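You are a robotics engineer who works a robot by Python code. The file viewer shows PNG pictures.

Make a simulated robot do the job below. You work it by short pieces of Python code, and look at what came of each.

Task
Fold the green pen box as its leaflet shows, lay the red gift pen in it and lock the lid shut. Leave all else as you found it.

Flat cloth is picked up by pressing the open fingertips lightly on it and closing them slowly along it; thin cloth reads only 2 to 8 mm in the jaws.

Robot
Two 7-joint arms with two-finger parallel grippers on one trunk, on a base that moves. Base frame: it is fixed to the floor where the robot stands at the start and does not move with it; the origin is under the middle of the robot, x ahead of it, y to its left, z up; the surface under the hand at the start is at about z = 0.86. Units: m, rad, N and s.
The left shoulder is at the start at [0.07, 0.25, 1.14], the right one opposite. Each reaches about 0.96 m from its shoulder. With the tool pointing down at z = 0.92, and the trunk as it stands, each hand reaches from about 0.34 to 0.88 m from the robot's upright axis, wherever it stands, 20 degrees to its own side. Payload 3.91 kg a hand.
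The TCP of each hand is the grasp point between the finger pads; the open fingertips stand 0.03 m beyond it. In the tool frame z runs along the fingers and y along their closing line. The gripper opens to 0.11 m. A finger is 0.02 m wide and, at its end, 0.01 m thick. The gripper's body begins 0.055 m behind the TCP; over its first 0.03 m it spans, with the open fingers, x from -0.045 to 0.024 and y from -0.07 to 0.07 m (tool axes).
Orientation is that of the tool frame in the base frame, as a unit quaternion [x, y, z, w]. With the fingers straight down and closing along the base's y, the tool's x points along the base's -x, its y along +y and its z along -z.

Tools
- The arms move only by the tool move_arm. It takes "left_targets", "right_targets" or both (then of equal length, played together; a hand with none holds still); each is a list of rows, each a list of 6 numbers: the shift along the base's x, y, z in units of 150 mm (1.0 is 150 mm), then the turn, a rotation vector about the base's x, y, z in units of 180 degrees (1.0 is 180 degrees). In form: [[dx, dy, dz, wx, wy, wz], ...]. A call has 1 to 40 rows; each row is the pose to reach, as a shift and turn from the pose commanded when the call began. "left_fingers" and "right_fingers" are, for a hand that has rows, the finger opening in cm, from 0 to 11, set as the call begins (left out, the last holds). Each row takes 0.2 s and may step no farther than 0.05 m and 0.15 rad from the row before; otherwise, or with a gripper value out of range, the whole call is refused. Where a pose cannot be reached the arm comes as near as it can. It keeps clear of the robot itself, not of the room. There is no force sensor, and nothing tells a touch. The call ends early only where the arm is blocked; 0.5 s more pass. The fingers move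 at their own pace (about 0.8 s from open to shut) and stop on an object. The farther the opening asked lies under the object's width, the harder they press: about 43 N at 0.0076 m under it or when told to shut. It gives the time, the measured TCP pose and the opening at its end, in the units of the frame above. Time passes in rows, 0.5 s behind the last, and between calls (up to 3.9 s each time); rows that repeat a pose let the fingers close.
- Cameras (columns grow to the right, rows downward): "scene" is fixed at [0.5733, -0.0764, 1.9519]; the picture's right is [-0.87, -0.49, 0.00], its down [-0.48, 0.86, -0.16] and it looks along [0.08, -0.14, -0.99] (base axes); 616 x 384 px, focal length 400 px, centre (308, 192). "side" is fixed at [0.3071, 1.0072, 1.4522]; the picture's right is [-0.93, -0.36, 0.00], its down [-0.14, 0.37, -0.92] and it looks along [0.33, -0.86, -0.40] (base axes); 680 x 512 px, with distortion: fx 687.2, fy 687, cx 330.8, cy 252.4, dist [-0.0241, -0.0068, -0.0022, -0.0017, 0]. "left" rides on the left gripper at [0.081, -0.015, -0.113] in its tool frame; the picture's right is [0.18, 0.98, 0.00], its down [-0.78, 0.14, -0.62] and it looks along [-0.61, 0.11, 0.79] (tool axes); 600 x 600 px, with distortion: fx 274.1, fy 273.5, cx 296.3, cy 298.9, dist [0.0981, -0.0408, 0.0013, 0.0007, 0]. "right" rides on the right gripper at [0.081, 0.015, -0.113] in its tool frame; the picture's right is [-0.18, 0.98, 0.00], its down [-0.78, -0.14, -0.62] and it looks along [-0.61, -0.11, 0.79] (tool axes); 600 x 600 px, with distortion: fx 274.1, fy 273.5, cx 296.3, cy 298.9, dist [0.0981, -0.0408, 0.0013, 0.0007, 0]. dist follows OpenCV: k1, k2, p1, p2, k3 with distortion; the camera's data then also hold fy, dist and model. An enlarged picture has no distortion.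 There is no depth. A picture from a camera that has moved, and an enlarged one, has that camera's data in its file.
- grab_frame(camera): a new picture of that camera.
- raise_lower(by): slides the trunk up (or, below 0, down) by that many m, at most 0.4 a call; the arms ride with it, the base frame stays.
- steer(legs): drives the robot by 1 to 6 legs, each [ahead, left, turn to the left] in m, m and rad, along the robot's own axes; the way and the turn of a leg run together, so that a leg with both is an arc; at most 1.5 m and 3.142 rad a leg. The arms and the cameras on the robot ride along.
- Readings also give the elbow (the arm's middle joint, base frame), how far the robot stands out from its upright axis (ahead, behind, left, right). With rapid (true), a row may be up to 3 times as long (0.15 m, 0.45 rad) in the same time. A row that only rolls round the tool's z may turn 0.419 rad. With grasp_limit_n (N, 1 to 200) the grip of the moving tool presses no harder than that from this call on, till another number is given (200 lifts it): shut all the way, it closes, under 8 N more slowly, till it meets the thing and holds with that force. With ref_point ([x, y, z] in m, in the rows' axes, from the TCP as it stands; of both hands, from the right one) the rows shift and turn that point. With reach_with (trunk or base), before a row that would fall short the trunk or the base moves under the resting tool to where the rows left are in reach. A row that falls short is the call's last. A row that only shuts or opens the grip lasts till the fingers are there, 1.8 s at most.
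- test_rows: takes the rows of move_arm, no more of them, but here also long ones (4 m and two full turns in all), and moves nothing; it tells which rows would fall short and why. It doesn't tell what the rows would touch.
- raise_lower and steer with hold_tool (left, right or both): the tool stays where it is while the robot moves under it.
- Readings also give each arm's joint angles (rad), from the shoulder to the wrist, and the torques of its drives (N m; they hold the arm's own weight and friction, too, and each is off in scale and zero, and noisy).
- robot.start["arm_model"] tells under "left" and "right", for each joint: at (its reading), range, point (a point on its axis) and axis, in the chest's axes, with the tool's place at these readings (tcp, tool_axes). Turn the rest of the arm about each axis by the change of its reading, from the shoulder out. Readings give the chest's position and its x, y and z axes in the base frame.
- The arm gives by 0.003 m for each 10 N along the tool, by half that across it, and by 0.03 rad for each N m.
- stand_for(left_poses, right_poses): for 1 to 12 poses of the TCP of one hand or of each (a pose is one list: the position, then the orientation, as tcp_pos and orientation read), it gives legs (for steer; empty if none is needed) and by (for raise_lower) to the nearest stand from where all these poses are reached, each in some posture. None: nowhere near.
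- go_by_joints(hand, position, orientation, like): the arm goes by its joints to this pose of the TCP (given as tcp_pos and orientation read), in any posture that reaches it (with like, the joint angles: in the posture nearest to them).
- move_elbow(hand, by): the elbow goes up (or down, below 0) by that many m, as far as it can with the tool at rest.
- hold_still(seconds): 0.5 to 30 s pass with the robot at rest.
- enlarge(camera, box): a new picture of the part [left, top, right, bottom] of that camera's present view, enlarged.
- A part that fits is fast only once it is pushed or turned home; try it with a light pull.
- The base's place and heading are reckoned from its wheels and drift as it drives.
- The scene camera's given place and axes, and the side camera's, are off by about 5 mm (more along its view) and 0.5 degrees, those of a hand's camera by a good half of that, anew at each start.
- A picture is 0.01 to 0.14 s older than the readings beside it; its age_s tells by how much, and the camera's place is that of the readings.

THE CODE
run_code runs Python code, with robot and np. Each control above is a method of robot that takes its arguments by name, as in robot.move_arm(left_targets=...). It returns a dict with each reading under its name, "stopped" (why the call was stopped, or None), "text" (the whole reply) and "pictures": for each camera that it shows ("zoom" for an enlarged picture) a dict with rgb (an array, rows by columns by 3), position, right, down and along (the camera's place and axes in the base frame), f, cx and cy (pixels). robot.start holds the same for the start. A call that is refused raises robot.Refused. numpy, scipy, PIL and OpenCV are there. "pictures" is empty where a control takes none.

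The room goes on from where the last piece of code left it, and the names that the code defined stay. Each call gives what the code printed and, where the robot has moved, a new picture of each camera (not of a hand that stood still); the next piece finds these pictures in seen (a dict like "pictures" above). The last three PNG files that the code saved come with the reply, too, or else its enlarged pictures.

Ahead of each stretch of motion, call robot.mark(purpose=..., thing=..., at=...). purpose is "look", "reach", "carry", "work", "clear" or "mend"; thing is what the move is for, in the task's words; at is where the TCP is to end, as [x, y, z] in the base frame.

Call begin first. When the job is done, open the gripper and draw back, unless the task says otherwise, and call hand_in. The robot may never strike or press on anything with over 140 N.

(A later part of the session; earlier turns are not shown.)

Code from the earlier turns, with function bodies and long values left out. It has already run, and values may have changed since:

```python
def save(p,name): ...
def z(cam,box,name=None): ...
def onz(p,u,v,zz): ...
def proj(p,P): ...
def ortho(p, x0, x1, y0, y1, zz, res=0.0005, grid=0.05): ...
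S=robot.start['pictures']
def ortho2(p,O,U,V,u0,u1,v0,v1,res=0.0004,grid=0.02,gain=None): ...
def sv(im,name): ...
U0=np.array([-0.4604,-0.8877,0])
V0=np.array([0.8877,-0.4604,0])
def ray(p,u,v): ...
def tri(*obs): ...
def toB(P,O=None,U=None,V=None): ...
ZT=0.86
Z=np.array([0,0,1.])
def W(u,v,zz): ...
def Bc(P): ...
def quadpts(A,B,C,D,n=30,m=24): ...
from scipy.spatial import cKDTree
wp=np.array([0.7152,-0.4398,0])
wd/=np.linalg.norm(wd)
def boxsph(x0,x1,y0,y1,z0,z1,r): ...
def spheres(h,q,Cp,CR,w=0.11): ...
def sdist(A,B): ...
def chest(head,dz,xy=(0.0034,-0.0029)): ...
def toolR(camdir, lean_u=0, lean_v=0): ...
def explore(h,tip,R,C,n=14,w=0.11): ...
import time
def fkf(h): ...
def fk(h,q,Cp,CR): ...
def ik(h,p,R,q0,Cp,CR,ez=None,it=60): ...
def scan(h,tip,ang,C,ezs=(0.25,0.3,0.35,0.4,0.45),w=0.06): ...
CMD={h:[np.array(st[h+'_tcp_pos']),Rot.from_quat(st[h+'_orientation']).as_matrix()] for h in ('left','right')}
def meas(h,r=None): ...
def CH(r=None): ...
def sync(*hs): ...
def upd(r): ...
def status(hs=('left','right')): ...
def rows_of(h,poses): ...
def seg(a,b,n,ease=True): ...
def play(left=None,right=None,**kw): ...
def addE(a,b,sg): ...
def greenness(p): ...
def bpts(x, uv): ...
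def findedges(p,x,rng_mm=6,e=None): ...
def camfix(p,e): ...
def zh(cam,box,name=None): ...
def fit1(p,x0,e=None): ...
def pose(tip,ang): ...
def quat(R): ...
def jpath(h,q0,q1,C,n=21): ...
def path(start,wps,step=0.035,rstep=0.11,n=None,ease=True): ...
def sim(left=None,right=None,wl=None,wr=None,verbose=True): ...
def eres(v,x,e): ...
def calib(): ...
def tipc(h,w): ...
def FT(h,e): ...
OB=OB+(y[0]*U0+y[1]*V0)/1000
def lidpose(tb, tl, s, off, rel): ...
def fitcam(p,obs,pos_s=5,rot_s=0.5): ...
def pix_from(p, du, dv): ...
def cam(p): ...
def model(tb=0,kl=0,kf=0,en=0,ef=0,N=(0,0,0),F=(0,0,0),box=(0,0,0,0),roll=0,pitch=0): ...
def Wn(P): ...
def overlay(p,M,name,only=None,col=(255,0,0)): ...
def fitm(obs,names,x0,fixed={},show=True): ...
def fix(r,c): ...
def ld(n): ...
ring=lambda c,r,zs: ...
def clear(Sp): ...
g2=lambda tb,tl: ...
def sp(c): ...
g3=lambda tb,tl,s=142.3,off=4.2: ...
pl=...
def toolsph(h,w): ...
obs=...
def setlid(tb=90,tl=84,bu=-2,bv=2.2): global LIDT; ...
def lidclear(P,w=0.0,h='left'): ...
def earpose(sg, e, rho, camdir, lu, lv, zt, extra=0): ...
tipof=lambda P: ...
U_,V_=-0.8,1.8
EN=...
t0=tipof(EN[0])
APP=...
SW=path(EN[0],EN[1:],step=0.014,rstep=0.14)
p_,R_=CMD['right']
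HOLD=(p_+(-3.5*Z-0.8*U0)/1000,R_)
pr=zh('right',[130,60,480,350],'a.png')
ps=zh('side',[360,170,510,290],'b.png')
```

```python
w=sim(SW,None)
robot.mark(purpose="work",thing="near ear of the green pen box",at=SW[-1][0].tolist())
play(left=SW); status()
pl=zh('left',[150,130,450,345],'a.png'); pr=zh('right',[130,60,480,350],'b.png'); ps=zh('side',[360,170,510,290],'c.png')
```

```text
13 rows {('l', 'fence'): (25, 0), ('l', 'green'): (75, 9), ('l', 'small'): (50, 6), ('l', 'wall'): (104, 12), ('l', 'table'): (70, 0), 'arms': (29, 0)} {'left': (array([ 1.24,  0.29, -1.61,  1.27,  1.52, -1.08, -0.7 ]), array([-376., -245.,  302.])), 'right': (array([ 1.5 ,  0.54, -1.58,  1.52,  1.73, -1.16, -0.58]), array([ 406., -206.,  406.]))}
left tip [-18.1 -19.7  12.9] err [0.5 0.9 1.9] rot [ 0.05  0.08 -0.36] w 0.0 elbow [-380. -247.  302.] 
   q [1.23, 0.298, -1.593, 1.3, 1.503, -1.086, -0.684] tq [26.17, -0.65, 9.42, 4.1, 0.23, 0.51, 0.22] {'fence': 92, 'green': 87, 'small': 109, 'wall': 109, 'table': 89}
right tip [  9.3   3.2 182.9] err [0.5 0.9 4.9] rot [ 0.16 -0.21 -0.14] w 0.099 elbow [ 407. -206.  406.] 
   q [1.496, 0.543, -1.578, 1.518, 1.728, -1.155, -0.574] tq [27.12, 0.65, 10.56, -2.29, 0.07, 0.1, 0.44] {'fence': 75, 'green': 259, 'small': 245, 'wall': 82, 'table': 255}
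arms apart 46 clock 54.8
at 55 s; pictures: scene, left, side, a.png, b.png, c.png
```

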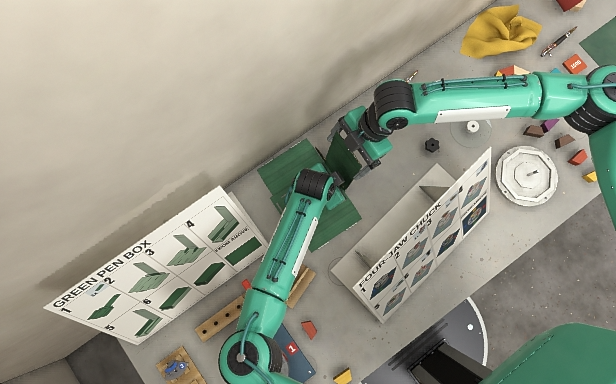

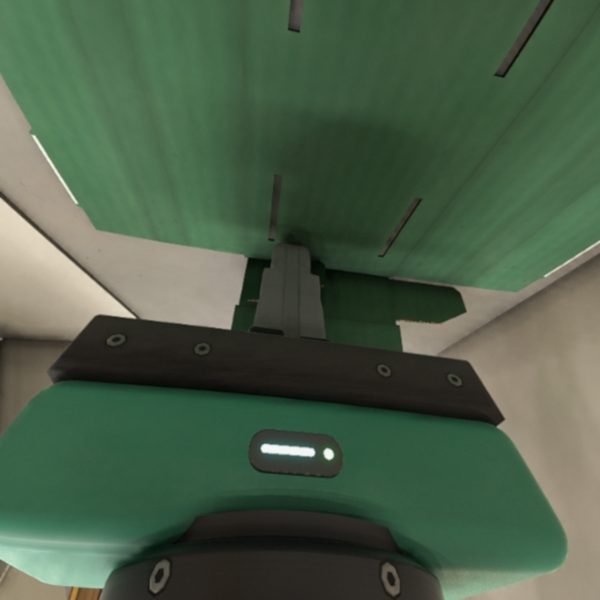

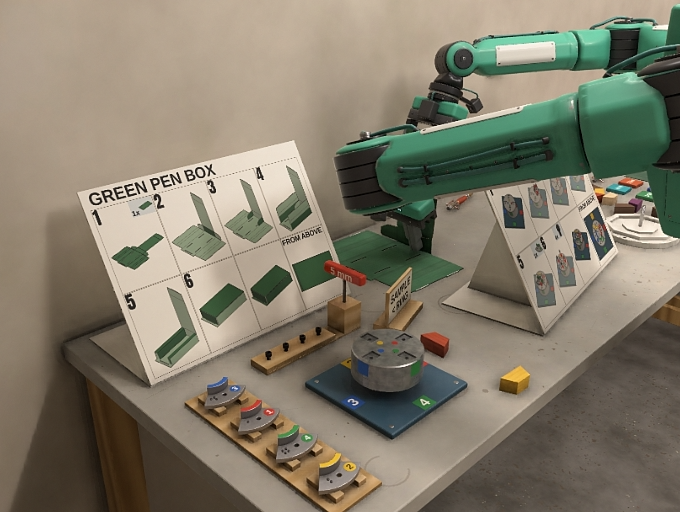

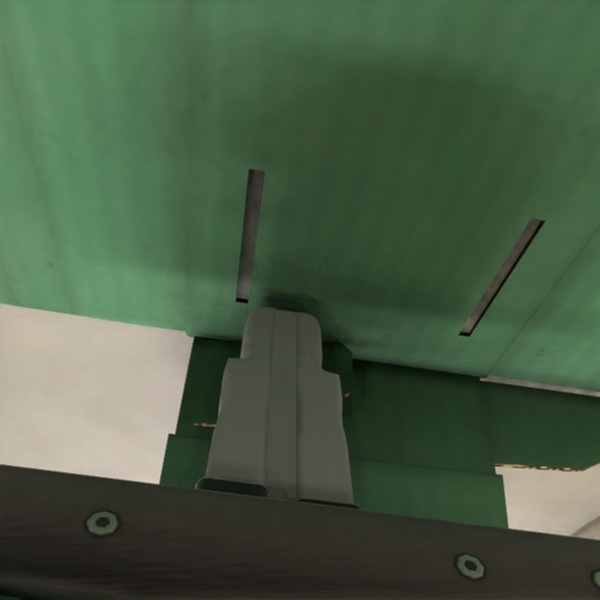

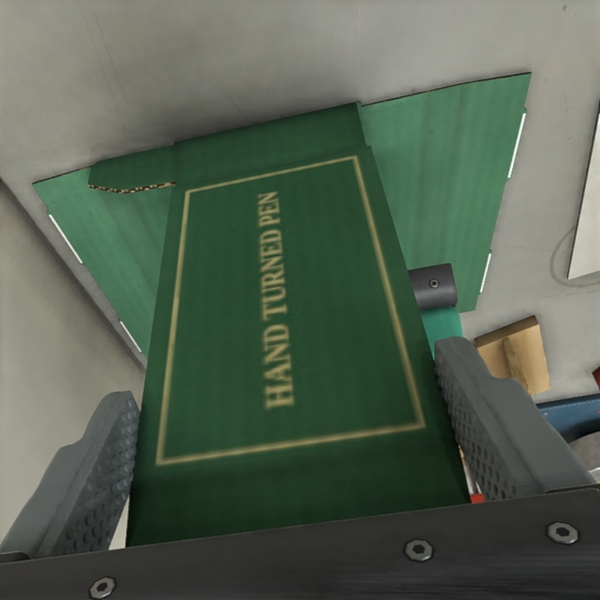

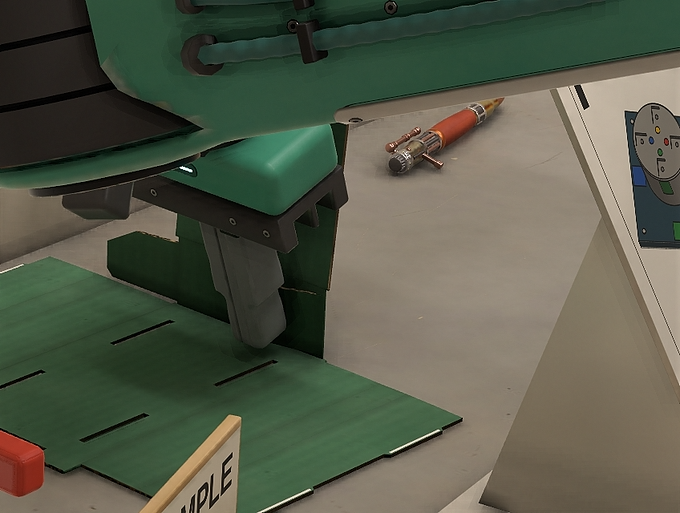

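```python
EF=[earpose(1,0,46,-180,-33,-9,14,5),earpose(1,25,42,-180,-30,-6,13),earpose(1,55,38,-180,-25,-3,12),earpose(1,85,35,-180,-21,0,11),earpose(1,115,33,-180,-20,0,11),earpose(1,145,33,-180,-20,0,11),earpose(1,171,33,-180,-20,0,11)]
for P in EF: print(tipof(P))
t0=tipof(EF[0])
APP=path(CMD['left'],[pose((-33,-32,12),(-180,-20,0)),pose((-42,-46,17),(-180,-20,0)),pose((-44,-48,40),(-180,-22,0)),pose((-40,10,56),(-180,-28,-4)),pose((-20,82,56),(-180,-33,-9)),pose((t0[0]-14,t0[1]+4,48),(-180,-35,-9)),pose((t0[0]-3,t0[1]+2,29),(-180,-34,-9)),EF[0]],step=0.022)
SW=path(EF[0],EF[1:],step=0.014,rstep=0.14)
print(lidclear(APP),lidclear(SW)); w=sim(APP+SW,None); print([tipof(P).tolist() for P in APP]); print(robot.test_rows(left_targets=rows_of('left',APP+SW))['text'])
```

```text
[ 28.7 101.8  14. ]
[  4.9 100.6  13. ]
[-13.3  85.4  12. ]
[-26.7  65.6  11. ]
[-38.4  48.9  11. ]
[-30.3  34.6  11. ]
[-18.   23.4  11. ]
[24, 34, 35, 36, 37, 36, 33, 31, 26, 26, 30, 24, 18, 10, 5] [13, 20, 22, 22, 22, 23, 32, 33, 26, 20, 14]
26 rows {('l', 'fence'): (65, 14), ('l', 'green'): (48, 6), ('l', 'small'): (88, 2), ('l', 'wall'): (-10, 12), ('l', 'table'): (67, 14), 'arms': (30, 11)} {'left': (array([ 1.23,  0.2 , -1.57,  1.07,  1.57, -1.11, -0.84]), array([-344., -236.,  301.])), 'right': (array([ 1.5 ,  0.54, -1.58,  1.52,  1.73, -1.16, -0.57]), array([ 406., -206.,  406.]))}
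[[-28.7, -27.9, 11.5], [-38.7, -40.1, 13.8], [-43.1, -47.1, 24.5], [-44.0, -47.5, 41.8], [-43.5, -33.0, 49.7], [-41.9, -6.9, 54.8], [-39.0, 16.8, 56.0], [-36.0, 40.5, 56.0], [-31.1, 63.2, 56.0], [-21.8, 80.2, 56.0], [-5.8, 92.7, 54.5], [10.6, 103.5, 50.1], [20.3, 106.0, 40.9], [26.5, 103.4, 26.2], [28.7, 101.8, 14.0]]
every row is in reach
at 55 s; pictures: scene, side
```

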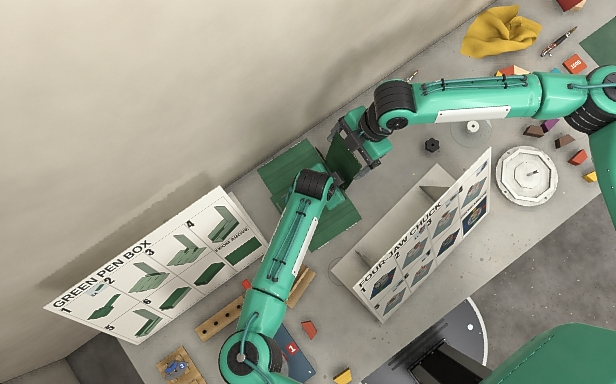

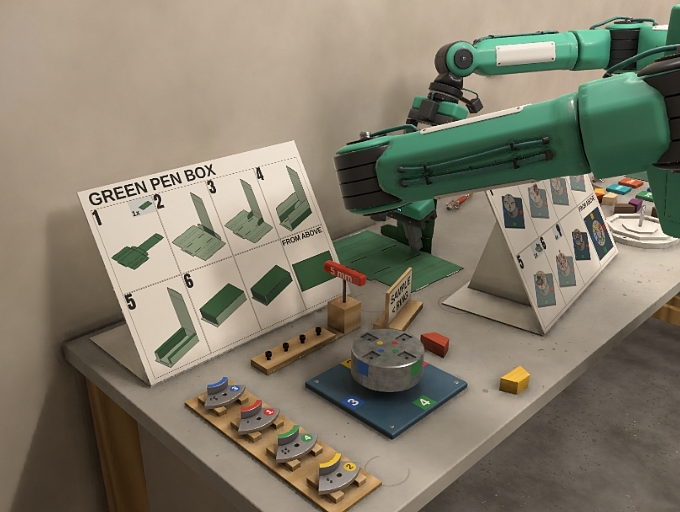

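```python
psc=dict(S['scene']); psc['cam']='scene'
OBsave=OB.copy(); im=ortho2(cam(psc),OB-0.002*Z,U0,V0,-0.3,0.45,0.09,0.22,0.0006,0.02); sv(im,'a.png')
print([Bc(wp+wd*t+ZT*Z).round() for t in (-0.3,0,0.2,0.35)])
EF=[earpose(1,0,36,-180,-33,-11,14,5),earpose(1,25,34,-180,-30,-8,13),earpose(1,55,35,-180,-25,-4,12),earpose(1,85,35,-180,-21,0,11),earpose(1,115,33,-180,-20,0,11),earpose(1,145,33,-180,-20,0,11),earpose(1,171,33,-180,-20,0,11)]
for P in EF: print(tipof(P))
t0=tipof(EF[0])
APP=path(CMD['left'],[pose((-33,-32,12),(-180,-20,0)),pose((-42,-46,17),(-180,-20,0)),pose((-44,-48,40),(-180,-22,0)),pose((-40,10,56),(-180,-28,-4)),pose((-18,76,58),(-180,-34,-10)),pose((t0[0]-14,t0[1]+1,51),(-180,-36,-11)),pose((t0[0]-3,t0[1]+1,31),(-180,-35,-11)),EF[0]],step=0.022)
SW=path(EF[0],EF[1:],step=0.014,rstep=0.14)
print(lidclear(APP),lidclear(SW)); w=sim(APP+SW,None); print([tipof(P).tolist() for P in APP])
```

```text
[array([360., 156.,   0.]), array([ 60., 147.,   0.]), array([-140.,  140.,    0.]), array([-289.,  135.,    0.])]
[29.8 94.1 14. ]
[ 8.2 93.9 13. ]
[-10.8  83.9  12. ]
[-26.7  65.6  11. ]
[-38.4  48.9  11. ]
[-30.3  34.6  11. ]
[-18.   23.4  11. ]
[24, 34, 36, 36, 37, 36, 34, 31, 25, 21, 22, 16, 8, 2, 0] [5, 11, 14, 19, 22, 29, 34, 27, 21, 14]
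25 rows {('l', 'fence'): (75, 14), ('l', 'green'): (47, 7), ('l', 'small'): (88, 2), ('l', 'wall'): (1, 16), ('l', 'table'): (64, 14), 'arms': (25, 11)} {'left': (array([ 1.23,  0.2 , -1.57,  1.07,  1.57, -1.11, -0.84]), array([-344., -236.,  301.])), 'right': (array([ 1.5 ,  0.54, -1.58,  1.52,  1.73, -1.16, -0.57]), array([ 406., -206.,  406.]))}
[[-28.5, -27.8, 11.5], [-38.3, -39.6, 13.6], [-43.0, -47.0, 23.4], [-44.0, -47.8, 41.2], [-43.7, -34.8, 48.8], [-42.3, -9.6, 54.0], [-39.3, 14.0, 56.2], [-35.8, 37.2, 57.2], [-30.0, 59.7, 57.8], [-19.4, 75.1, 58.0], [-2.0, 85.3, 56.4], [13.9, 94.1, 52.0], [23.1, 95.9, 40.7], [28.0, 94.8, 26.1], [29.8, 94.1, 14.0]]
at 55 s; pictures: a.png
```

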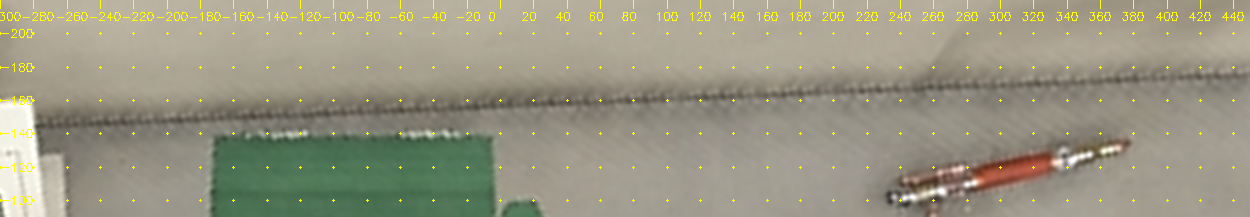

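```python
wp=W(0,157,0)*np.array([1,1,0]); wd=-(U0+0.042*V0); wd/=np.linalg.norm(wd); wn=np.array([wd[1],-wd[0],0]); print(wn@V0)
EF=[earpose(1,0,38,-180,-38,-9,15,4),earpose(1,25,35,-180,-32,-8,13),earpose(1,55,35,-180,-26,-5,12),earpose(1,85,35,-180,-21,0,11),earpose(1,115,33,-180,-20,0,11),earpose(1,145,33,-180,-20,0,11),earpose(1,171,33,-180,-20,0,11)]
t0=tipof(EF[0]); print(t0)
APP=path(CMD['left'],[pose((-33,-32,12),(-180,-20,0)),pose((-42,-46,17),(-180,-20,0)),pose((-44,-48,40),(-180,-22,0)),pose((-40,10,56),(-180,-29,-4)),pose((-18,76,58),(-180,-36,-9)),pose((t0[0]-16,t0[1]+0,52),(-180,-39,-9)),pose((t0[0]-4,t0[1]+0,32),(-180,-39,-9)),EF[0]],step=0.022)
SW=path(EF[0],EF[1:],step=0.014,rstep=0.14)
lc=lidclear(APP)+lidclear(SW); print(lc); w=sim(APP+SW,None)
if min(v[0] for v in w.values())>8 and min(lc)>2:
    robot.mark(purpose="reach",thing="far ear of the green pen box",at=EF[0][0].tolist())
    play(left=APP); status()
    pr=zh('right',[130,60,480,350],'b.png'); ps=zh('side',[360,170,510,290],'c.png'); psc=zh('scene',[290,125,400,235],'a.png')
```

```text
0.9991088991711571
[30.3 94.3 15. ]
[25, 35, 35, 36, 37, 36, 33, 28, 23, 21, 22, 16, 9, 6, 10, 14, 15, 18, 21, 24, 32, 32, 26, 20, 14]
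25 rows {('l', 'fence'): (76, 13), ('l', 'green'): (45, 6), ('l', 'small'): (89, 2), ('l', 'wall'): (11, 14), ('l', 'table'): (54, 13), 'arms': (32, 10)} {'left': (array([ 1.24,  0.2 , -1.57,  1.07,  1.58, -1.11, -0.84]), array([-344., -236.,  302.])), 'right': (array([ 1.5 ,  0.54, -1.58,  1.52,  1.73, -1.16, -0.57]), array([ 406., -206.,  406.]))}
left tip [32.4 94.1 14.1] err [ 1.9 -0.3 -1. ] rot [-0.35  0.15  0.11] w 0.0 elbow [-304. -241.  271.] 
   q [1.148, 0.106, -1.396, 0.805, 1.747, -0.909, -1.241] tq [29.16, -0.71, 7.4, 4.14, 0.48, 0.52, 0.21] {'fence': 85, 'green': 66, 'small': 97, 'wall': 17, 'table': 55}
right tip [  9.3   3.2 182.9] err [0.6 0.9 4.8] rot [ 0.24 -0.29 -0.25] w 0.099 elbow [ 407. -202.  406.] 
   q [1.497, 0.545, -1.578, 1.52, 1.73, -1.157, -0.574] tq [27.59, 0.29, 10.38, -2.44, 0.03, 0.04, 0.5] {'fence': 74, 'green': 261, 'small': 246, 'wall': 93, 'table': 253}
arms apart 48 clock 58.2
at 58 s; pictures: scene, left, side, b.png, c.png, a.png
```

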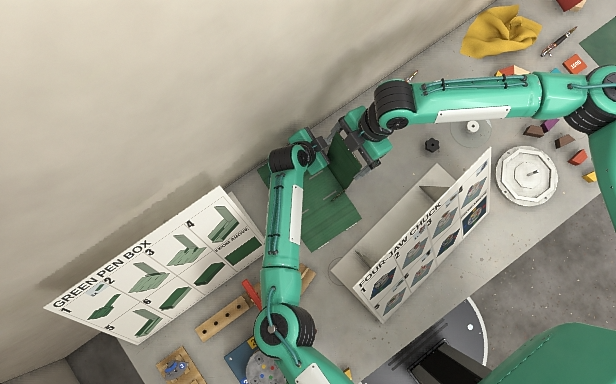

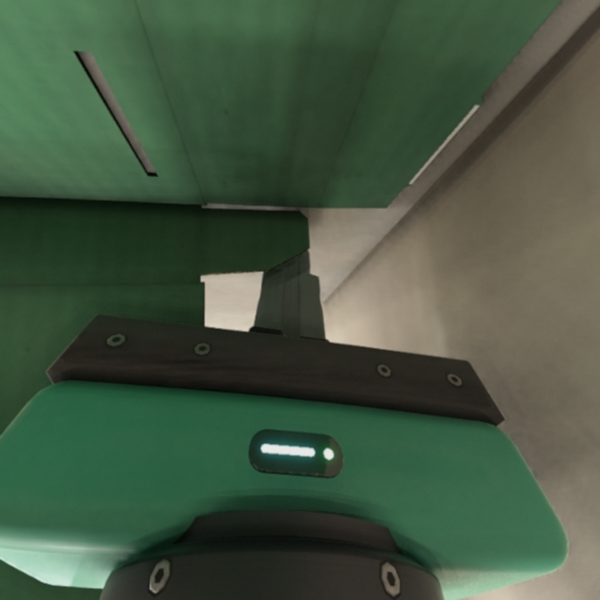

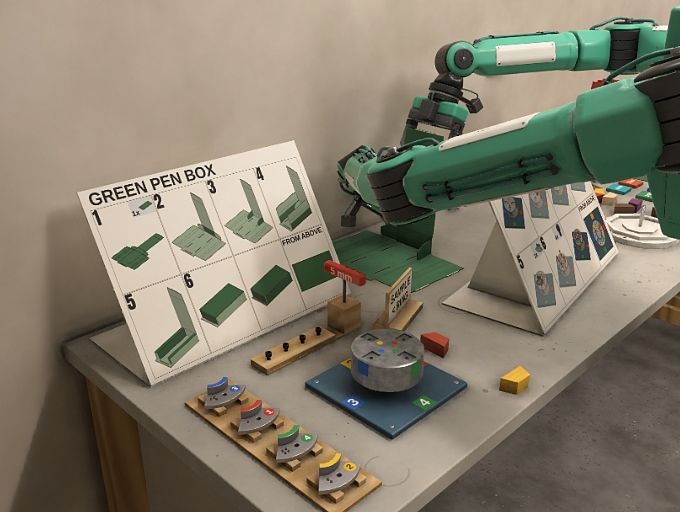

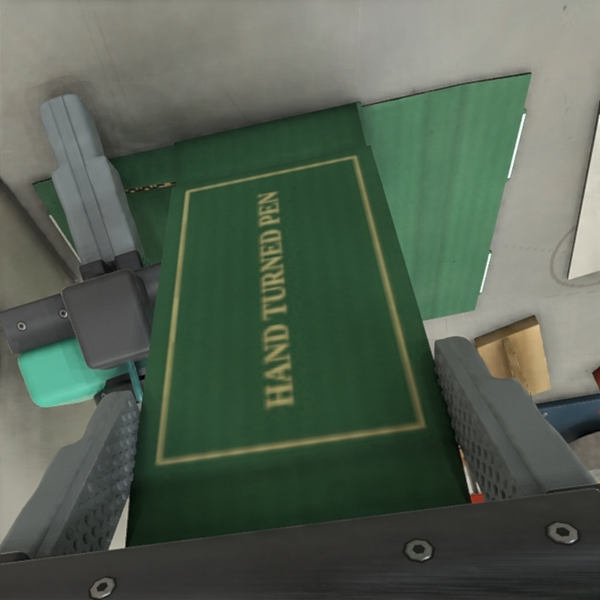

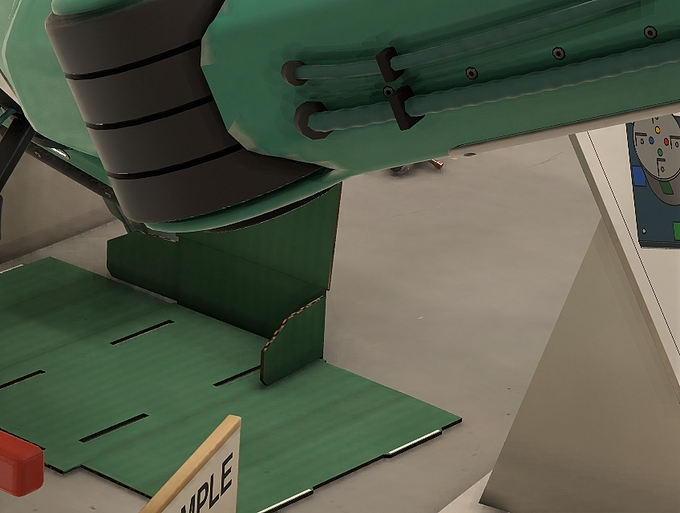

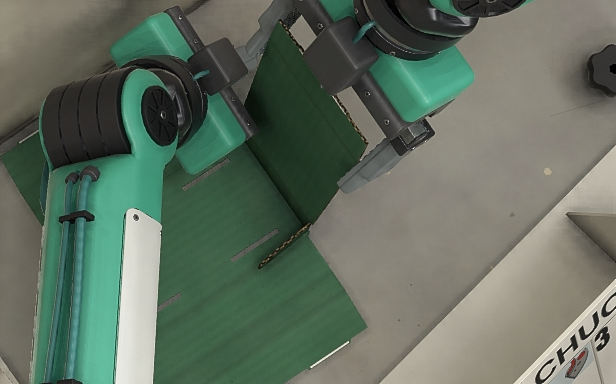

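```python
M,s_=fitm([(psc,'earN',3,(260,267)),(psc,'earN',5,(309,224)),(ps,'earN',3,(262,349)),(ps,'earN',5,(323,296)),(ps,'inN',10,(462,420))],['en','bu','bv'],[80,0,2],fixed=dict(tb=90))
robot.mark(purpose="work",thing="far ear of the green pen box",at=SW[-1][0].tolist())
SW=path(CMD['left'],EF[1:-1]+[earpose(1,173,33,-180,-20,0,11)],step=0.014,rstep=0.14)
play(left=SW); status(['left'])
pl=zh('left',[150,130,450,345],'a.png')
```

```text
{'en': np.float64(84.4), 'bu': np.float64(-2.2), 'bv': np.float64(2.6)} res [[-0.8, -0.6], [0.7, -0.3], [0.8, 1.1], [0.8, 0.8], [-1.4, 0.1]]
left tip [-17.3  23.4  10.4] err [-0.6  1.3 -0.6] rot [-0.07  0.18  0.06] w 0.0 elbow [-351. -235.  307.] 
   q [1.25, 0.223, -1.588, 1.108, 1.585, -1.098, -0.813] tq [27.41, -0.99, 8.8, 2.56, 0.42, 0.33, 0.09] {'fence': 99, 'green': 82, 'small': 114, 'wall': 76, 'table': 87}
arms apart 49 clock 60.7
at 61 s; pictures: scene, left, side, a.png
```

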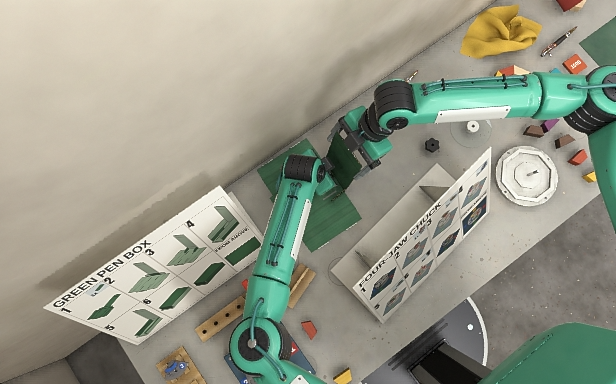

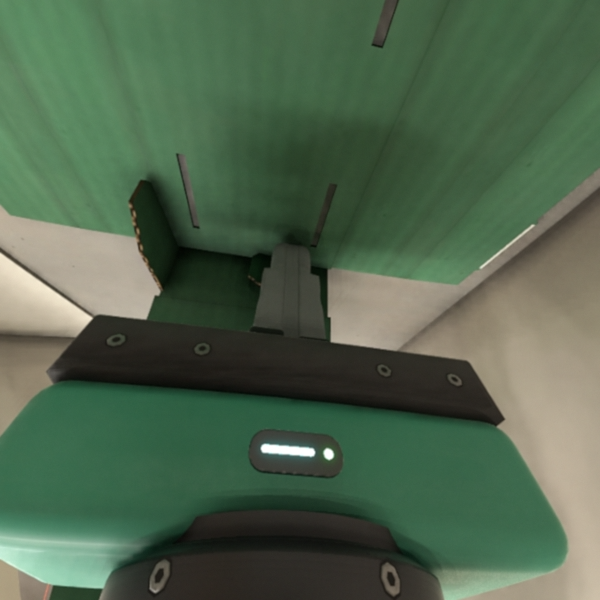

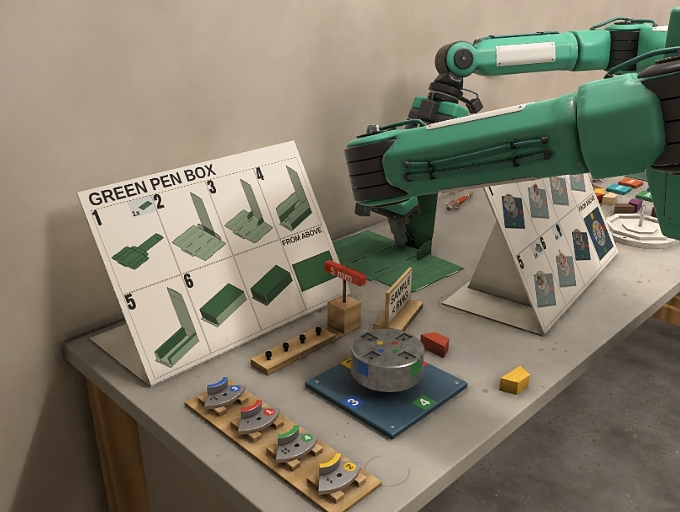

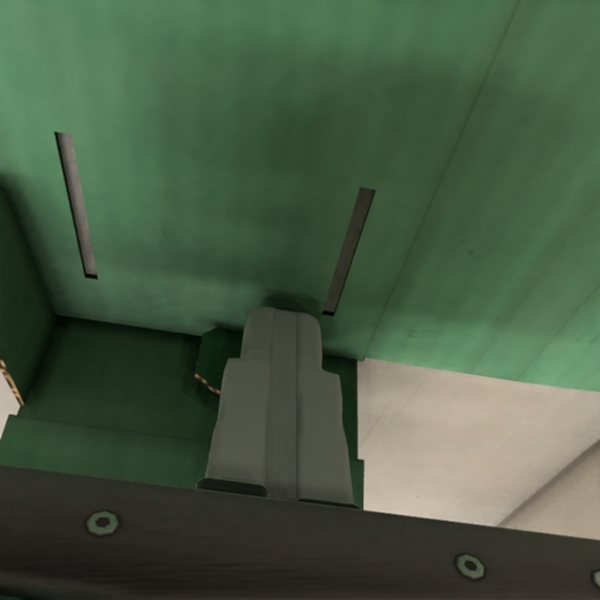

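```python
import shutil,math
print(shutil.which('gcc'),shutil.which('cc'))
try:
    import numba; print('numba')
except Exception as e: print(e)
src='''
import math, numpy as np
LS=(35.7,16.3,37.2); TH=2.0; KP=25.0
def frames(th):
    out=[]; x=z=0.; ph=0.
    for i in range(3):
        ph+=th[i]; dx,dz=-math.cos(ph),math.sin(ph); out.append((x,z,dx,dz,-dz,dx)); x+=LS[i]*dx; z+=LS[i]*dz
    return out
def boxsd(a,b,la,lb):
    # box [0,la]x[0,lb]; returns depth and outward normal in local axes
    if a<=0 or b<=0 or a>=la or b>=lb: return None
    return min((a,-1,0),(la-a,1,0),(b,0,-1),(lb-b,0,1))
def fingers(cx,cz,w,lean):
    # cx,cz: tip centre; lean>0: body toward +x. boxes: (ox,oz,ax,az,bx,bz,la,lb,id)
    ux,uz=math.sin(lean),math.cos(lean); ex,ez=uz,-ux; B=[]
    for s,fid in ((1,0),(-1,1)):
        ox,oz=cx+s*ex*w/2,cz+s*ez*w/2
        if w<0.5: 
            if s==1: B.append((cx-10*ex,cz-10*ez,ex,ez,ux,uz,20,85,0)); B.append((cx-16*ex+28*ux,cz-16*ez+28*uz,ex,ez,ux,uz,32,57,0))
            continue
        B.append((ox,oz,s*ex,s*ez,ux,uz,10,85,fid)); B.append((ox+28*ux,oz+28*uz,s*ex,s*ez,ux,uz,16,57,fid))
    B.append((cx-58*ex+85*ux,cz-58*ez+85*uz,ex,ez,ux,uz,116,30,2))
    return B
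def contacts(th,FB,P):
    F=frames(th); C={}
    for i,(x,z,dx,dz,nx,nz) in enumerate(F):
        L=LS[i]
        for j,(a,b) in enumerate(((L,0),(L,TH),(0,TH),(L-1,TH/2))):
            px,pz=x+a*dx+b*nx,z+a*dz+b*nz
            if not(i==0 and j==2):
                g=-2.0 if (px<0 or (i==2 and 13.9<px<18.9 and P.get('slot',1))) else 0.
                if pz<g: C[('g',i,j)]=(i,px,pz,0.,1.,g-pz,-1,P['mu_c'])
            LL=L-2.7 if (i==2 and a>0) else a
            px,pz=x+min(a,LL)*dx+b*nx,z+min(a,LL)*dz+b*nz
            for k,(ox,oz,ax,az,bx,bz,la,lb,fid) in enumerate(FB):
                r=boxsd((px-ox)*ax+(pz-oz)*az,(px-ox)*bx+(pz-oz)*bz,la,lb)
                if r: C[('p',i,j,fid,k)]=(i,px,pz,r[1]*ax+r[2]*bx,r[1]*az+r[2]*bz,r[0],k,P['mu_p'] if (r[1]==-1 and la<19) else P['mu_f'])
        Lb=L-2.7 if i==2 else L
        pts=[(('f',i,k,m),ox+a*ax,oz+a*az,k,P['mu_p'] if (m==0 and la<19) else P['mu_f']) for k,(ox,oz,ax,az,bx,bz,la,lb,fid) in enumerate(FB) for m,a in ((0,0),(1,la))]
        for key,px,pz,k,mu in pts:
            a=(px-x)*dx+(pz-z)*dz; b=(px-x)*nx+(pz-z)*nz
            if 0<a<Lb and 0.3<b<TH and (TH-b)<Lb-a+0.2: C[key]=(i,px,pz,-nx,-nz,TH-b,k,mu)
        if i>0 and P.get('ear',1):
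            px,pz=2.0,P.get('earz',33.7); a=(px-x)*dx+(pz-z)*dz; b=(px-x)*nx+(pz-z)*nz
            if 0<a<Lb and 0<b<3: C[('e',i)]=(i,px,pz,nx,nz,b,-1,P['mu_c'])
    return F,C
def run(traj,th0,mx0,P,dmax=0.12):
    th=np.array(th0,float); mx=np.array(mx0,float); k=P['k']; rest=P['rest']; mem={}; out=[]
    prev=np.array(traj[0],float); FBp=fingers(*prev)
    for tg in traj:
        tg=np.array(tg,float); n=max(1,int(np.ceil(np.abs((tg-prev)*[1,1,.5,80]).max()/dmax)))
        for s in range(1,n+1):
            cur=prev+(tg-prev)*s/n
            for sub in range(P.get('sub',3)):
                FB=fingers(*cur) if sub==0 else FB
                if len(FB)!=len(FBp): FBp=FB; mem={}
                F,C=contacts(th,FB,P)
                mx=np.maximum(mx,th); r=np.array([rest(m) for m in mx])
                tau=-k*(th-r); K=np.eye(3)*(k+P.get('damp',150.))
                if th[0]>P['stop']: tau[0]-=3000*(th[0]-P['stop']); K[0,0]+=3000
                rec=[]; ff=np.zeros((3,2))
                for key,(i,px,pz,nx,nz,d,kk,mu) in C.items():
                    J=np.array([[(pz-F[m][1]),-(px-F[m][0])] if m<=i else [0,0] for m in range(3)])
                    tx,tz=-nz,nx; Jn=J@(nx,nz); Jt=J@(tx,tz); vt=0.
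                    if kk>=0:
                        ox,oz,ax,az,bx,bz=FB[kk][:6]; a=(px-ox)*ax+(pz-oz)*az; b=(px-ox)*bx+(pz-oz)*bz
                        o=FBp[kk]; vt=(px-(o[0]+a*o[2]+b*o[4]))*tx+(pz-(o[1]+a*o[3]+b*o[5]))*tz
                    N=KP*d; ft=mem.get(key,0.)+KP*vt; stick=abs(ft)<mu*N
                    ft=max(-mu*N,min(mu*N,ft))
                    tau+=N*Jn+ft*Jt; K+=KP*np.outer(Jn,Jn)+KP*np.outer(Jt,Jt)*(1 if stick else 0.3); rec.append((key,ft,Jt))
                    if kk>=0: ff[FB[kk][8]]+=(N*nx+ft*tx,N*nz+ft*tz)
                dth=np.linalg.solve(K,tau); m_=np.abs(dth).max()
                if m_>0.006: dth*=0.006/m_
                th=th+dth; mem={key:ft-KP*(Jt@dth) for key,ft,Jt in rec}; FBp=FB
        prev=tg; out.append((th.copy(),tg,ff.copy()))
    return out,mx
def draw(out,size=(260,240),every=1,cols=6,sc=1.35):
    import cv2
    ims=[]
    for th,tg,ff in out[::every]:
        im=np.full((size[1],size[0],3),255,np.uint8); T=lambda x,z:(int((x+115)*sc*8),int((size[1]-30-z*sc)*8))
        cv2.line(im,T(-115,-2),T(100,-2),(150,150,150),1,16,3); cv2.line(im,T(0,0),T(13.9,0),(0,120,0),1,16,3); cv2.line(im,T(18.9,0),T(100,0),(0,120,0),1,16,3); cv2.line(im,T(2,2),T(2,33.7),(200,0,200),1,16,3)
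        for i,(x,z,dx,dz,nx,nz) in enumerate(frames(th)):
            L=LS[i]; cv2.fillPoly(im,[np.array([T(x+a*dx+b*nx,z+a*dz+b*nz) for a,b in ((0,0),(L,0),(L,TH),(0,TH))])],(0,140,0),16,3)
        for ox,oz,ax,az,bx,bz,la,lb,fid in fingers(*tg):
            cv2.polylines(im,[np.array([T(ox+a*ax+b*bx,oz+a*az+b*bz) for a,b in ((0,0),(la,0),(la,lb),(0,lb))])],True,(60,60,60),1,16,3)
        cv2.putText(im,'%d %d %d  in%.1f,%.1f out%.1f,%.1f'%(*np.degrees(th),*ff[0],*ff[1]),(2,size[1]-8),0,0.36,(200,0,0),1); ims.append(im)
    while len(ims)%cols: ims.append(np.full_like(ims[0],255))
    return np.vstack([np.hstack(ims[i:i+cols]) for i in range(0,len(ims),cols)])
def tipD(th):
    x,z,dx,dz,_,_=frames(th)[2]; return x+LS[2]*dx,z+LS[2]*dz
'''
open('flap.py','w').write(src)
import importlib,sys; sys.path.insert(0,'.'); import flap; importlib.reload(flap)
rA=lambda m: 0.5*m*m/(m+0.35) if m>0 else 0.
rB=lambda m: max(0.,0.65*(m-0.72))
P0=dict(k=180.,rest=rA,mu_c=0.5,mu_p=1.0,mu_f=1.0,stop=np.radians(96))
# single closed block pushing the raised flap over
tr=[(x,zz,0,0) for x,zz in ((-80,48),(-60,50),(-45,53),(-30,55),(-15,55),(0,52),(10,48),(20,44),(28,38),(32,30),(33,20),(30,10))]
t0=time.time(); ims=[]
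for mu in (1.0,0.3):
    out,mx=flap.run(tr,np.radians([35,15,8]),np.radians([90,45,30]),dict(P0,mu_f=mu)); ims.append(flap.draw(out))
print(time.time()-t0); sv(np.vstack(ims),'a.png')
```

```text
None None
No module named 'numba'
2.535010576248169
at 61 s; pictures: a.png
```

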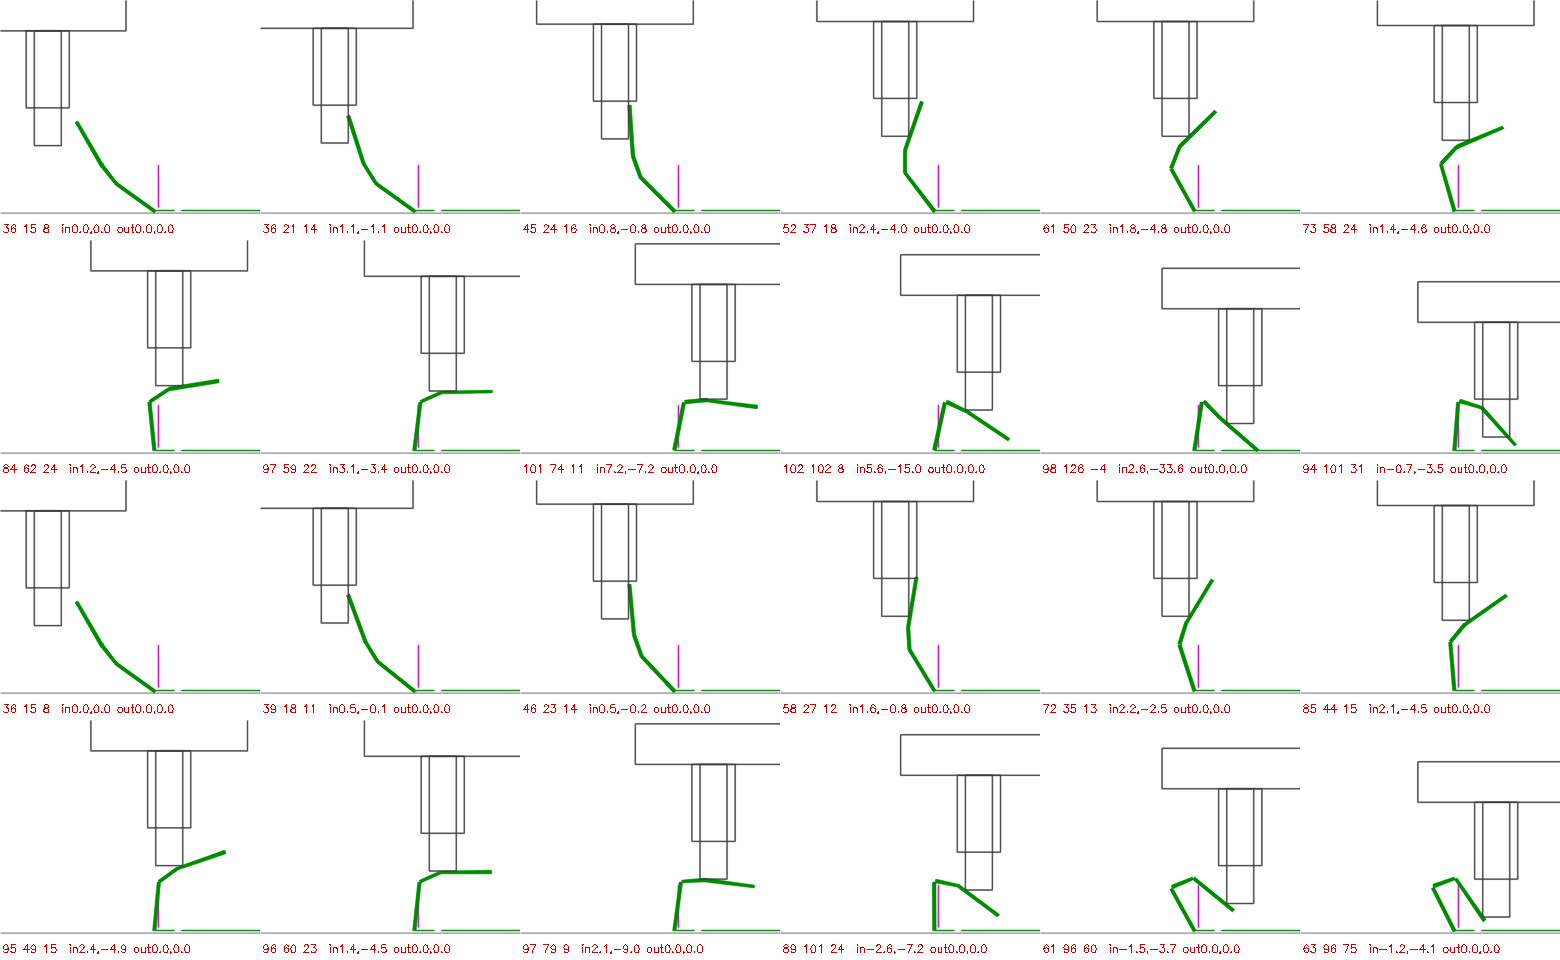

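```python
def fin(xp,zz,w,lean=0):  # xp: pad of the inner finger
    l=np.radians(lean); return (xp-np.cos(l)*w/2,zz+np.sin(l)*w/2,w,l)
w_=46
tr=[fin(*a,w_) for a in ((-82,50),(-62,58),(-40,66),(-15,68),(8,63),(26,52),(33,40),(34,28),(32,17))]+[(8.2,15,36,0),(8.2,13,26,0),(8.2,10,18.2,0)]
ims=[]
for mu,rest in ((1.0,rA),(0.3,rA),(1.0,rB)):
    out,mx=flap.run(tr,[rest(m) for m in np.radians([90,45,30])],np.radians([90,45,30]),dict(P0,mu_f=mu,rest=rest)); ims.append(flap.draw(out,size=(250,190),sc=1.25)); print(flap.tipD(out[-1][0]))
sv(np.vstack(ims),'a.png')
```

```text
(28.16829364830339, 1.8160981018768112)
(15.230959209866855, -1.2453586494051763)
(-74.66883122287214, 48.762228071502335)
at 61 s; pictures: a.png
```

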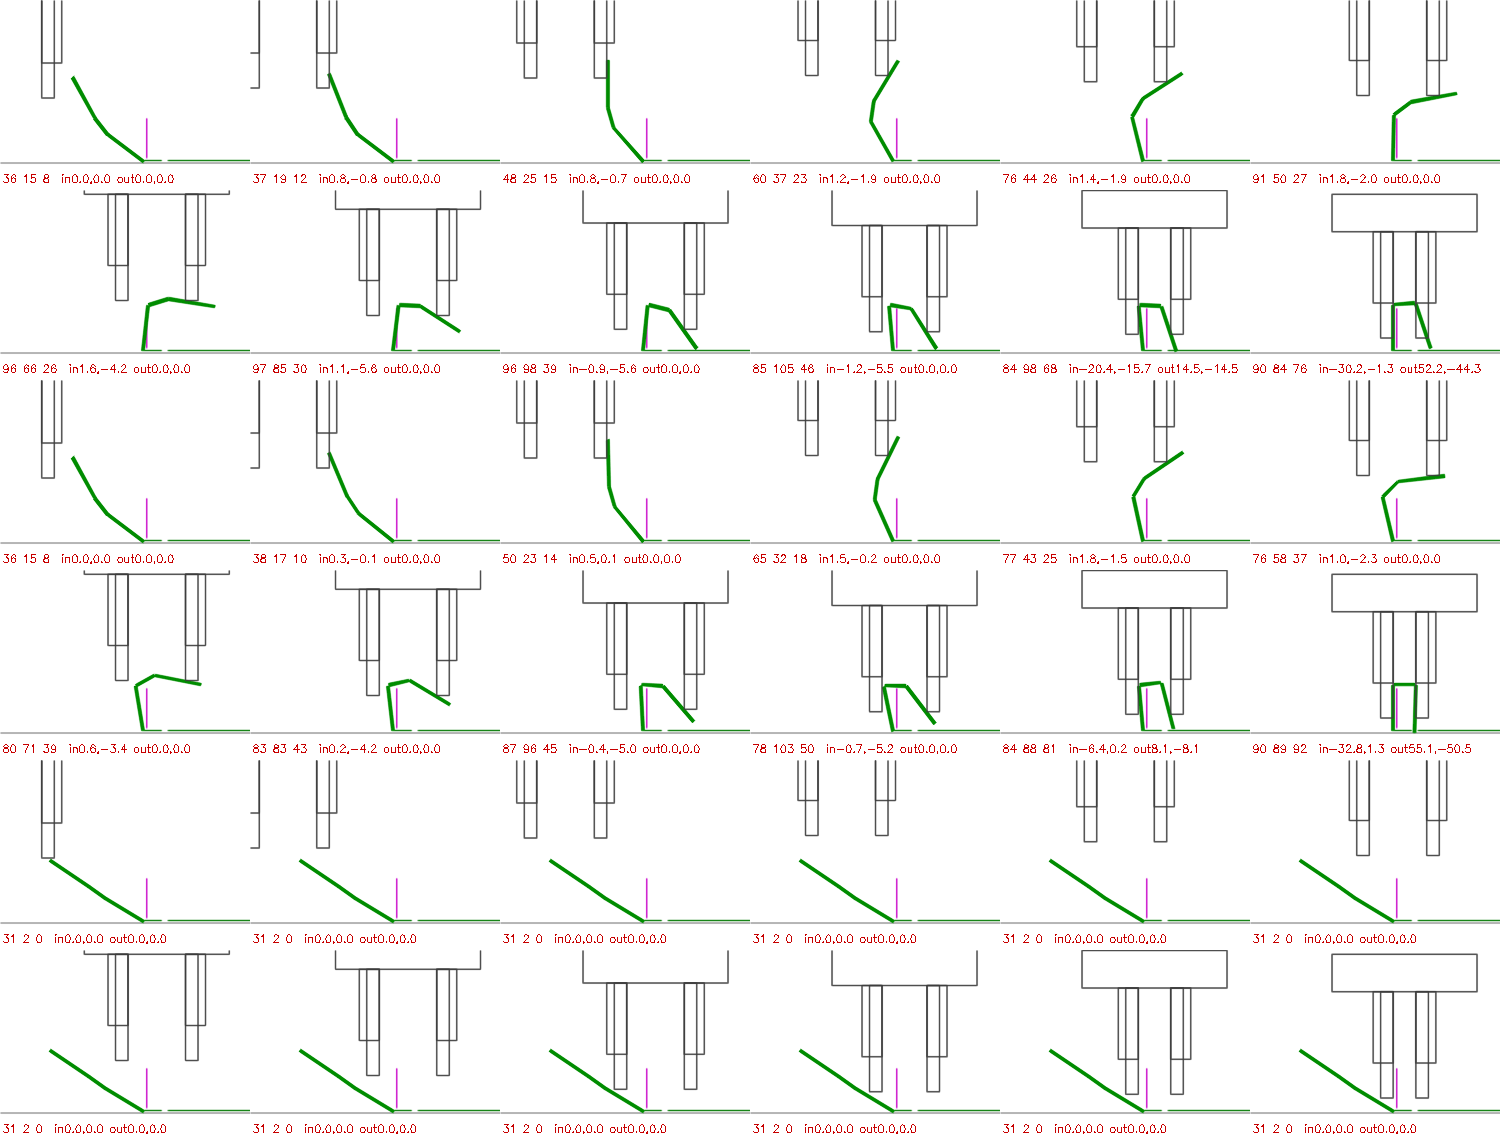

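```python
from scipy.optimize import fsolve
def shapeF(thA,ratio,Ls=(35.7,16.3,34.7)):
    def f(x):
        th=np.array([thA,x[0],x[1]]); ph=np.cumsum(th); P=np.vstack([[0,0],np.cumsum(np.c_[-np.cos(ph),np.sin(ph)]*np.array(Ls)[:,None],0)])
        m=ratio*(P[:3,0]-P[3,0])+(P[3,1]-P[:3,1]); return [th[1]*m[0]-thA*m[1],th[2]*m[0]-thA*m[2]],P[3],thA/m[0]
    x=fsolve(lambda x:f(x)[0],[thA*.65,thA*.45]); return np.degrees([thA,*x]).round(),f(x)[1].round(1),round(f(x)[2]*150,1)
for a in (2,5,10,15,20,25,30,35,40): print(a,[shapeF(np.radians(a),r) for r in (0.6,0,-0.4)])
def fout(xp,zz,w,lean=0):
    l=np.radians(lean); return (xp+np.cos(l)*w/2,zz-np.sin(l)*w/2,w,l)
tr=[fout(*a,80,l) for *a,l in ((-88,-1.6,-2.3),(-86.6,-1.6,-2.3),(-86.1,5,-3),(-85,12,-4),(-82.5,22,-6),(-77.5,33,-8),(-70,43,-8),(-58,50,-6),(-42,52,-3),(-25,52,0),(-10,52,0),(3,52,0))]
ims=[]
for mu,rest in ((1.0,rA),(0.6,rB)):
    out,mx=flap.run(tr,[0,0,0],[0,0,0],dict(P0,mu_f=mu,mu_p=mu,rest=rest)); ims.append(flap.draw(out,size=(250,190),sc=1.25)); print(np.degrees(mx))
sv(np.vstack(ims),'a.png')
```

```text
2 [(array([2., 1., 1.]), array([-86.6,   4.6]), np.float64(0.1)), (array([2., 2., 1.]), array([-86.5,   5. ]), np.float64(1.0)), (array([2., 1., 1.]), array([-86.6,   4.5]), np.float64(-0.2))]
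5 [(array([5., 3., 2.]), array([-85.9,  11.5]), np.float64(0.2)), (array([5., 4., 3.]), array([-85.7,  12.5]), np.float64(1.0)), (array([5., 3., 2.]), array([-86. ,  10.9]), np.float64(-0.6))]
10 [(array([10.,  6.,  4.]), array([-83.3,  23. ]), np.float64(0.4)), (array([10.,  7.,  5.]), array([-82.7,  24.6]), np.float64(1.1)), (array([10.,  4.,  2.]), array([-84.2,  20.1]), np.float64(-1.9))]
15 [(array([15.,  9.,  7.]), array([-79. ,  33.9]), np.float64(0.5)), (array([15., 11.,  8.]), array([-77.8,  36. ]), np.float64(1.1)), (array([15.,  4.,  2.]), array([-82.4,  26.8]), np.float64(-6.4))]
20 [(array([20., 13.,  9.]), array([-73.3,  44. ]), np.float64(0.6)), (array([20., 15., 11.]), array([-71.3,  46.2]), np.float64(1.1)), (array([20., 21., 17.]), array([-64.5,  52.1]), np.float64(2.0))]
25 [(array([25., 16., 11.]), array([-66.3,  52.9]), np.float64(0.7)), (array([25., 18., 13.]), array([-63.5,  55.1]), np.float64(1.2)), (array([25., 24., 18.]), array([-56.9,  59.2]), np.float64(1.8))]
30 [(array([30., 19., 13.]), array([-58.4,  60.5]), np.float64(0.8)), (array([30., 21., 15.]), array([-54.8,  62.5]), np.float64(1.3)), (array([30., 26., 20.]), array([-48.1,  65.1]), np.float64(1.7))]
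35 [(array([35., 21., 14.]), array([-49.8,  66.8]), np.float64(0.9)), (array([35., 25., 17.]), array([-45.4,  68.3]), np.float64(1.3)), (array([35., 29., 22.]), array([-38.7,  69.8]), np.float64(1.7))]
40 [(array([40., 24., 16.]), array([-41. ,  71.7]), np.float64(1.1)), (array([40., 27., 19.]), array([-35.8,  72.6]), np.float64(1.4)), (array([40., 32., 23.]), array([-29.,  73.]), np.float64(1.7))]
[0.025  0.0149 0.0102]
[0.0155 0.0093 0.0064]
at 61 s; pictures: a.png
```

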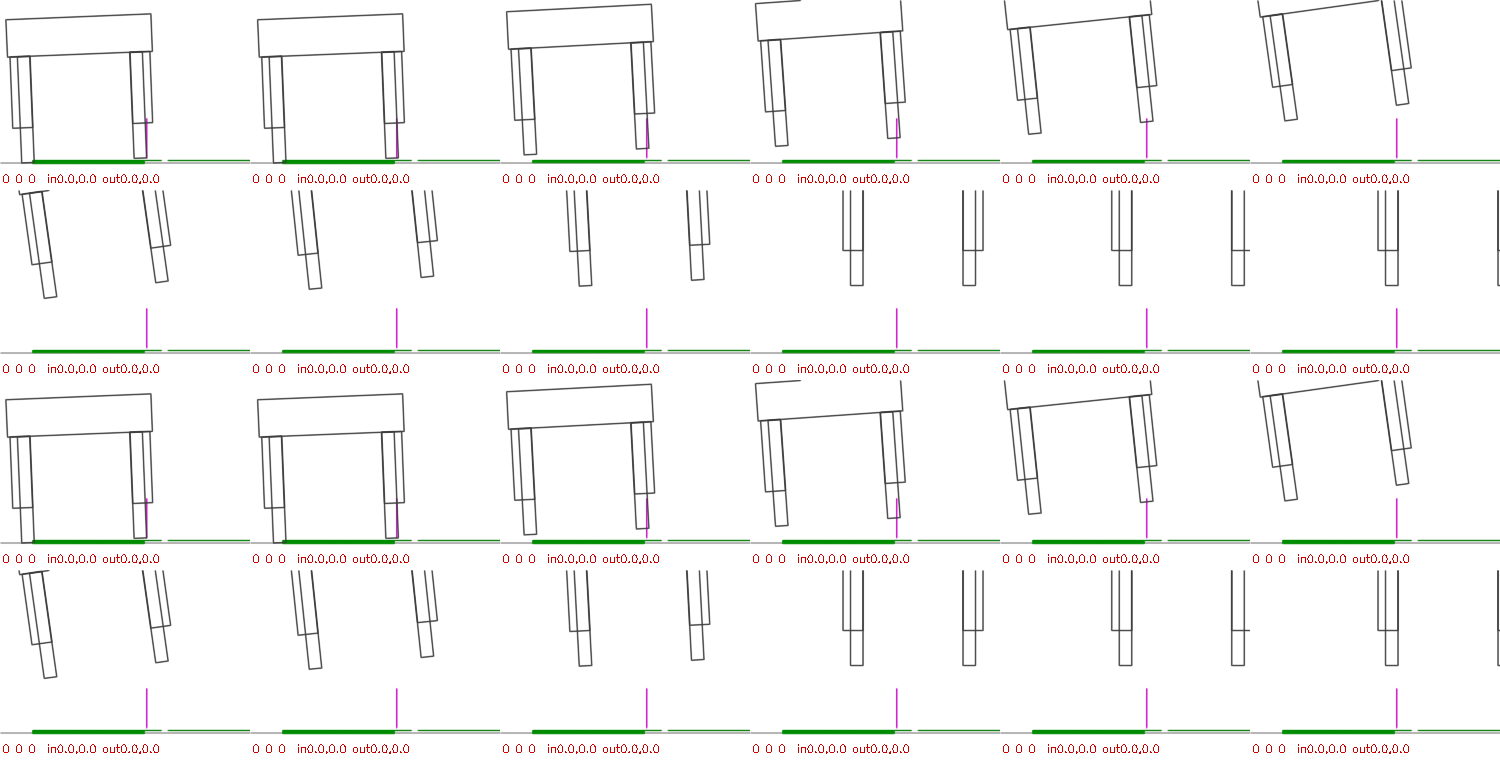

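```python
def foutc(xc,zc,w,lean,up=9.):   # contact point 'up' mm above the outer finger's tip
    l=np.radians(lean); return fout(xc-up*np.sin(l),zc-up*np.cos(l),w,lean)
LIFT=[(-86.7,-2,-10),(-86.5,3,-10),(-85.7,10.5,-10),(-82.7,23,-10),(-77.8,34.5,-10),(-71.3,45,-9),(-63.5,54,-8),(-54.8,61,-6),(-42,63,-4),(-27,63,-2),(-11,62,0),(5,61,0)]
dl=[0.1,0.15,0.5,1.5,2.5,3,3,3,3,3,3,3]
tr=[foutc(x+d,zz,80,l) for (x,zz,l),d in zip(LIFT,dl)]
ims=[]
for mu,rest in ((1.2,rA),(0.6,rB)):
    out,mx=flap.run(tr,[0,0,0],[0,0,0],dict(P0,mu_f=mu,mu_p=mu,rest=rest,damp=20.,sub=5),dmax=0.06); ims.append(flap.draw(out,size=(250,190),sc=1.25)); print(np.degrees(mx))
sv(np.vstack(ims),'a.png')
```

```text
[51.9361 67.983  41.4847]
[63.6452 67.7924 25.7019]
at 61 s; pictures: a.png
```

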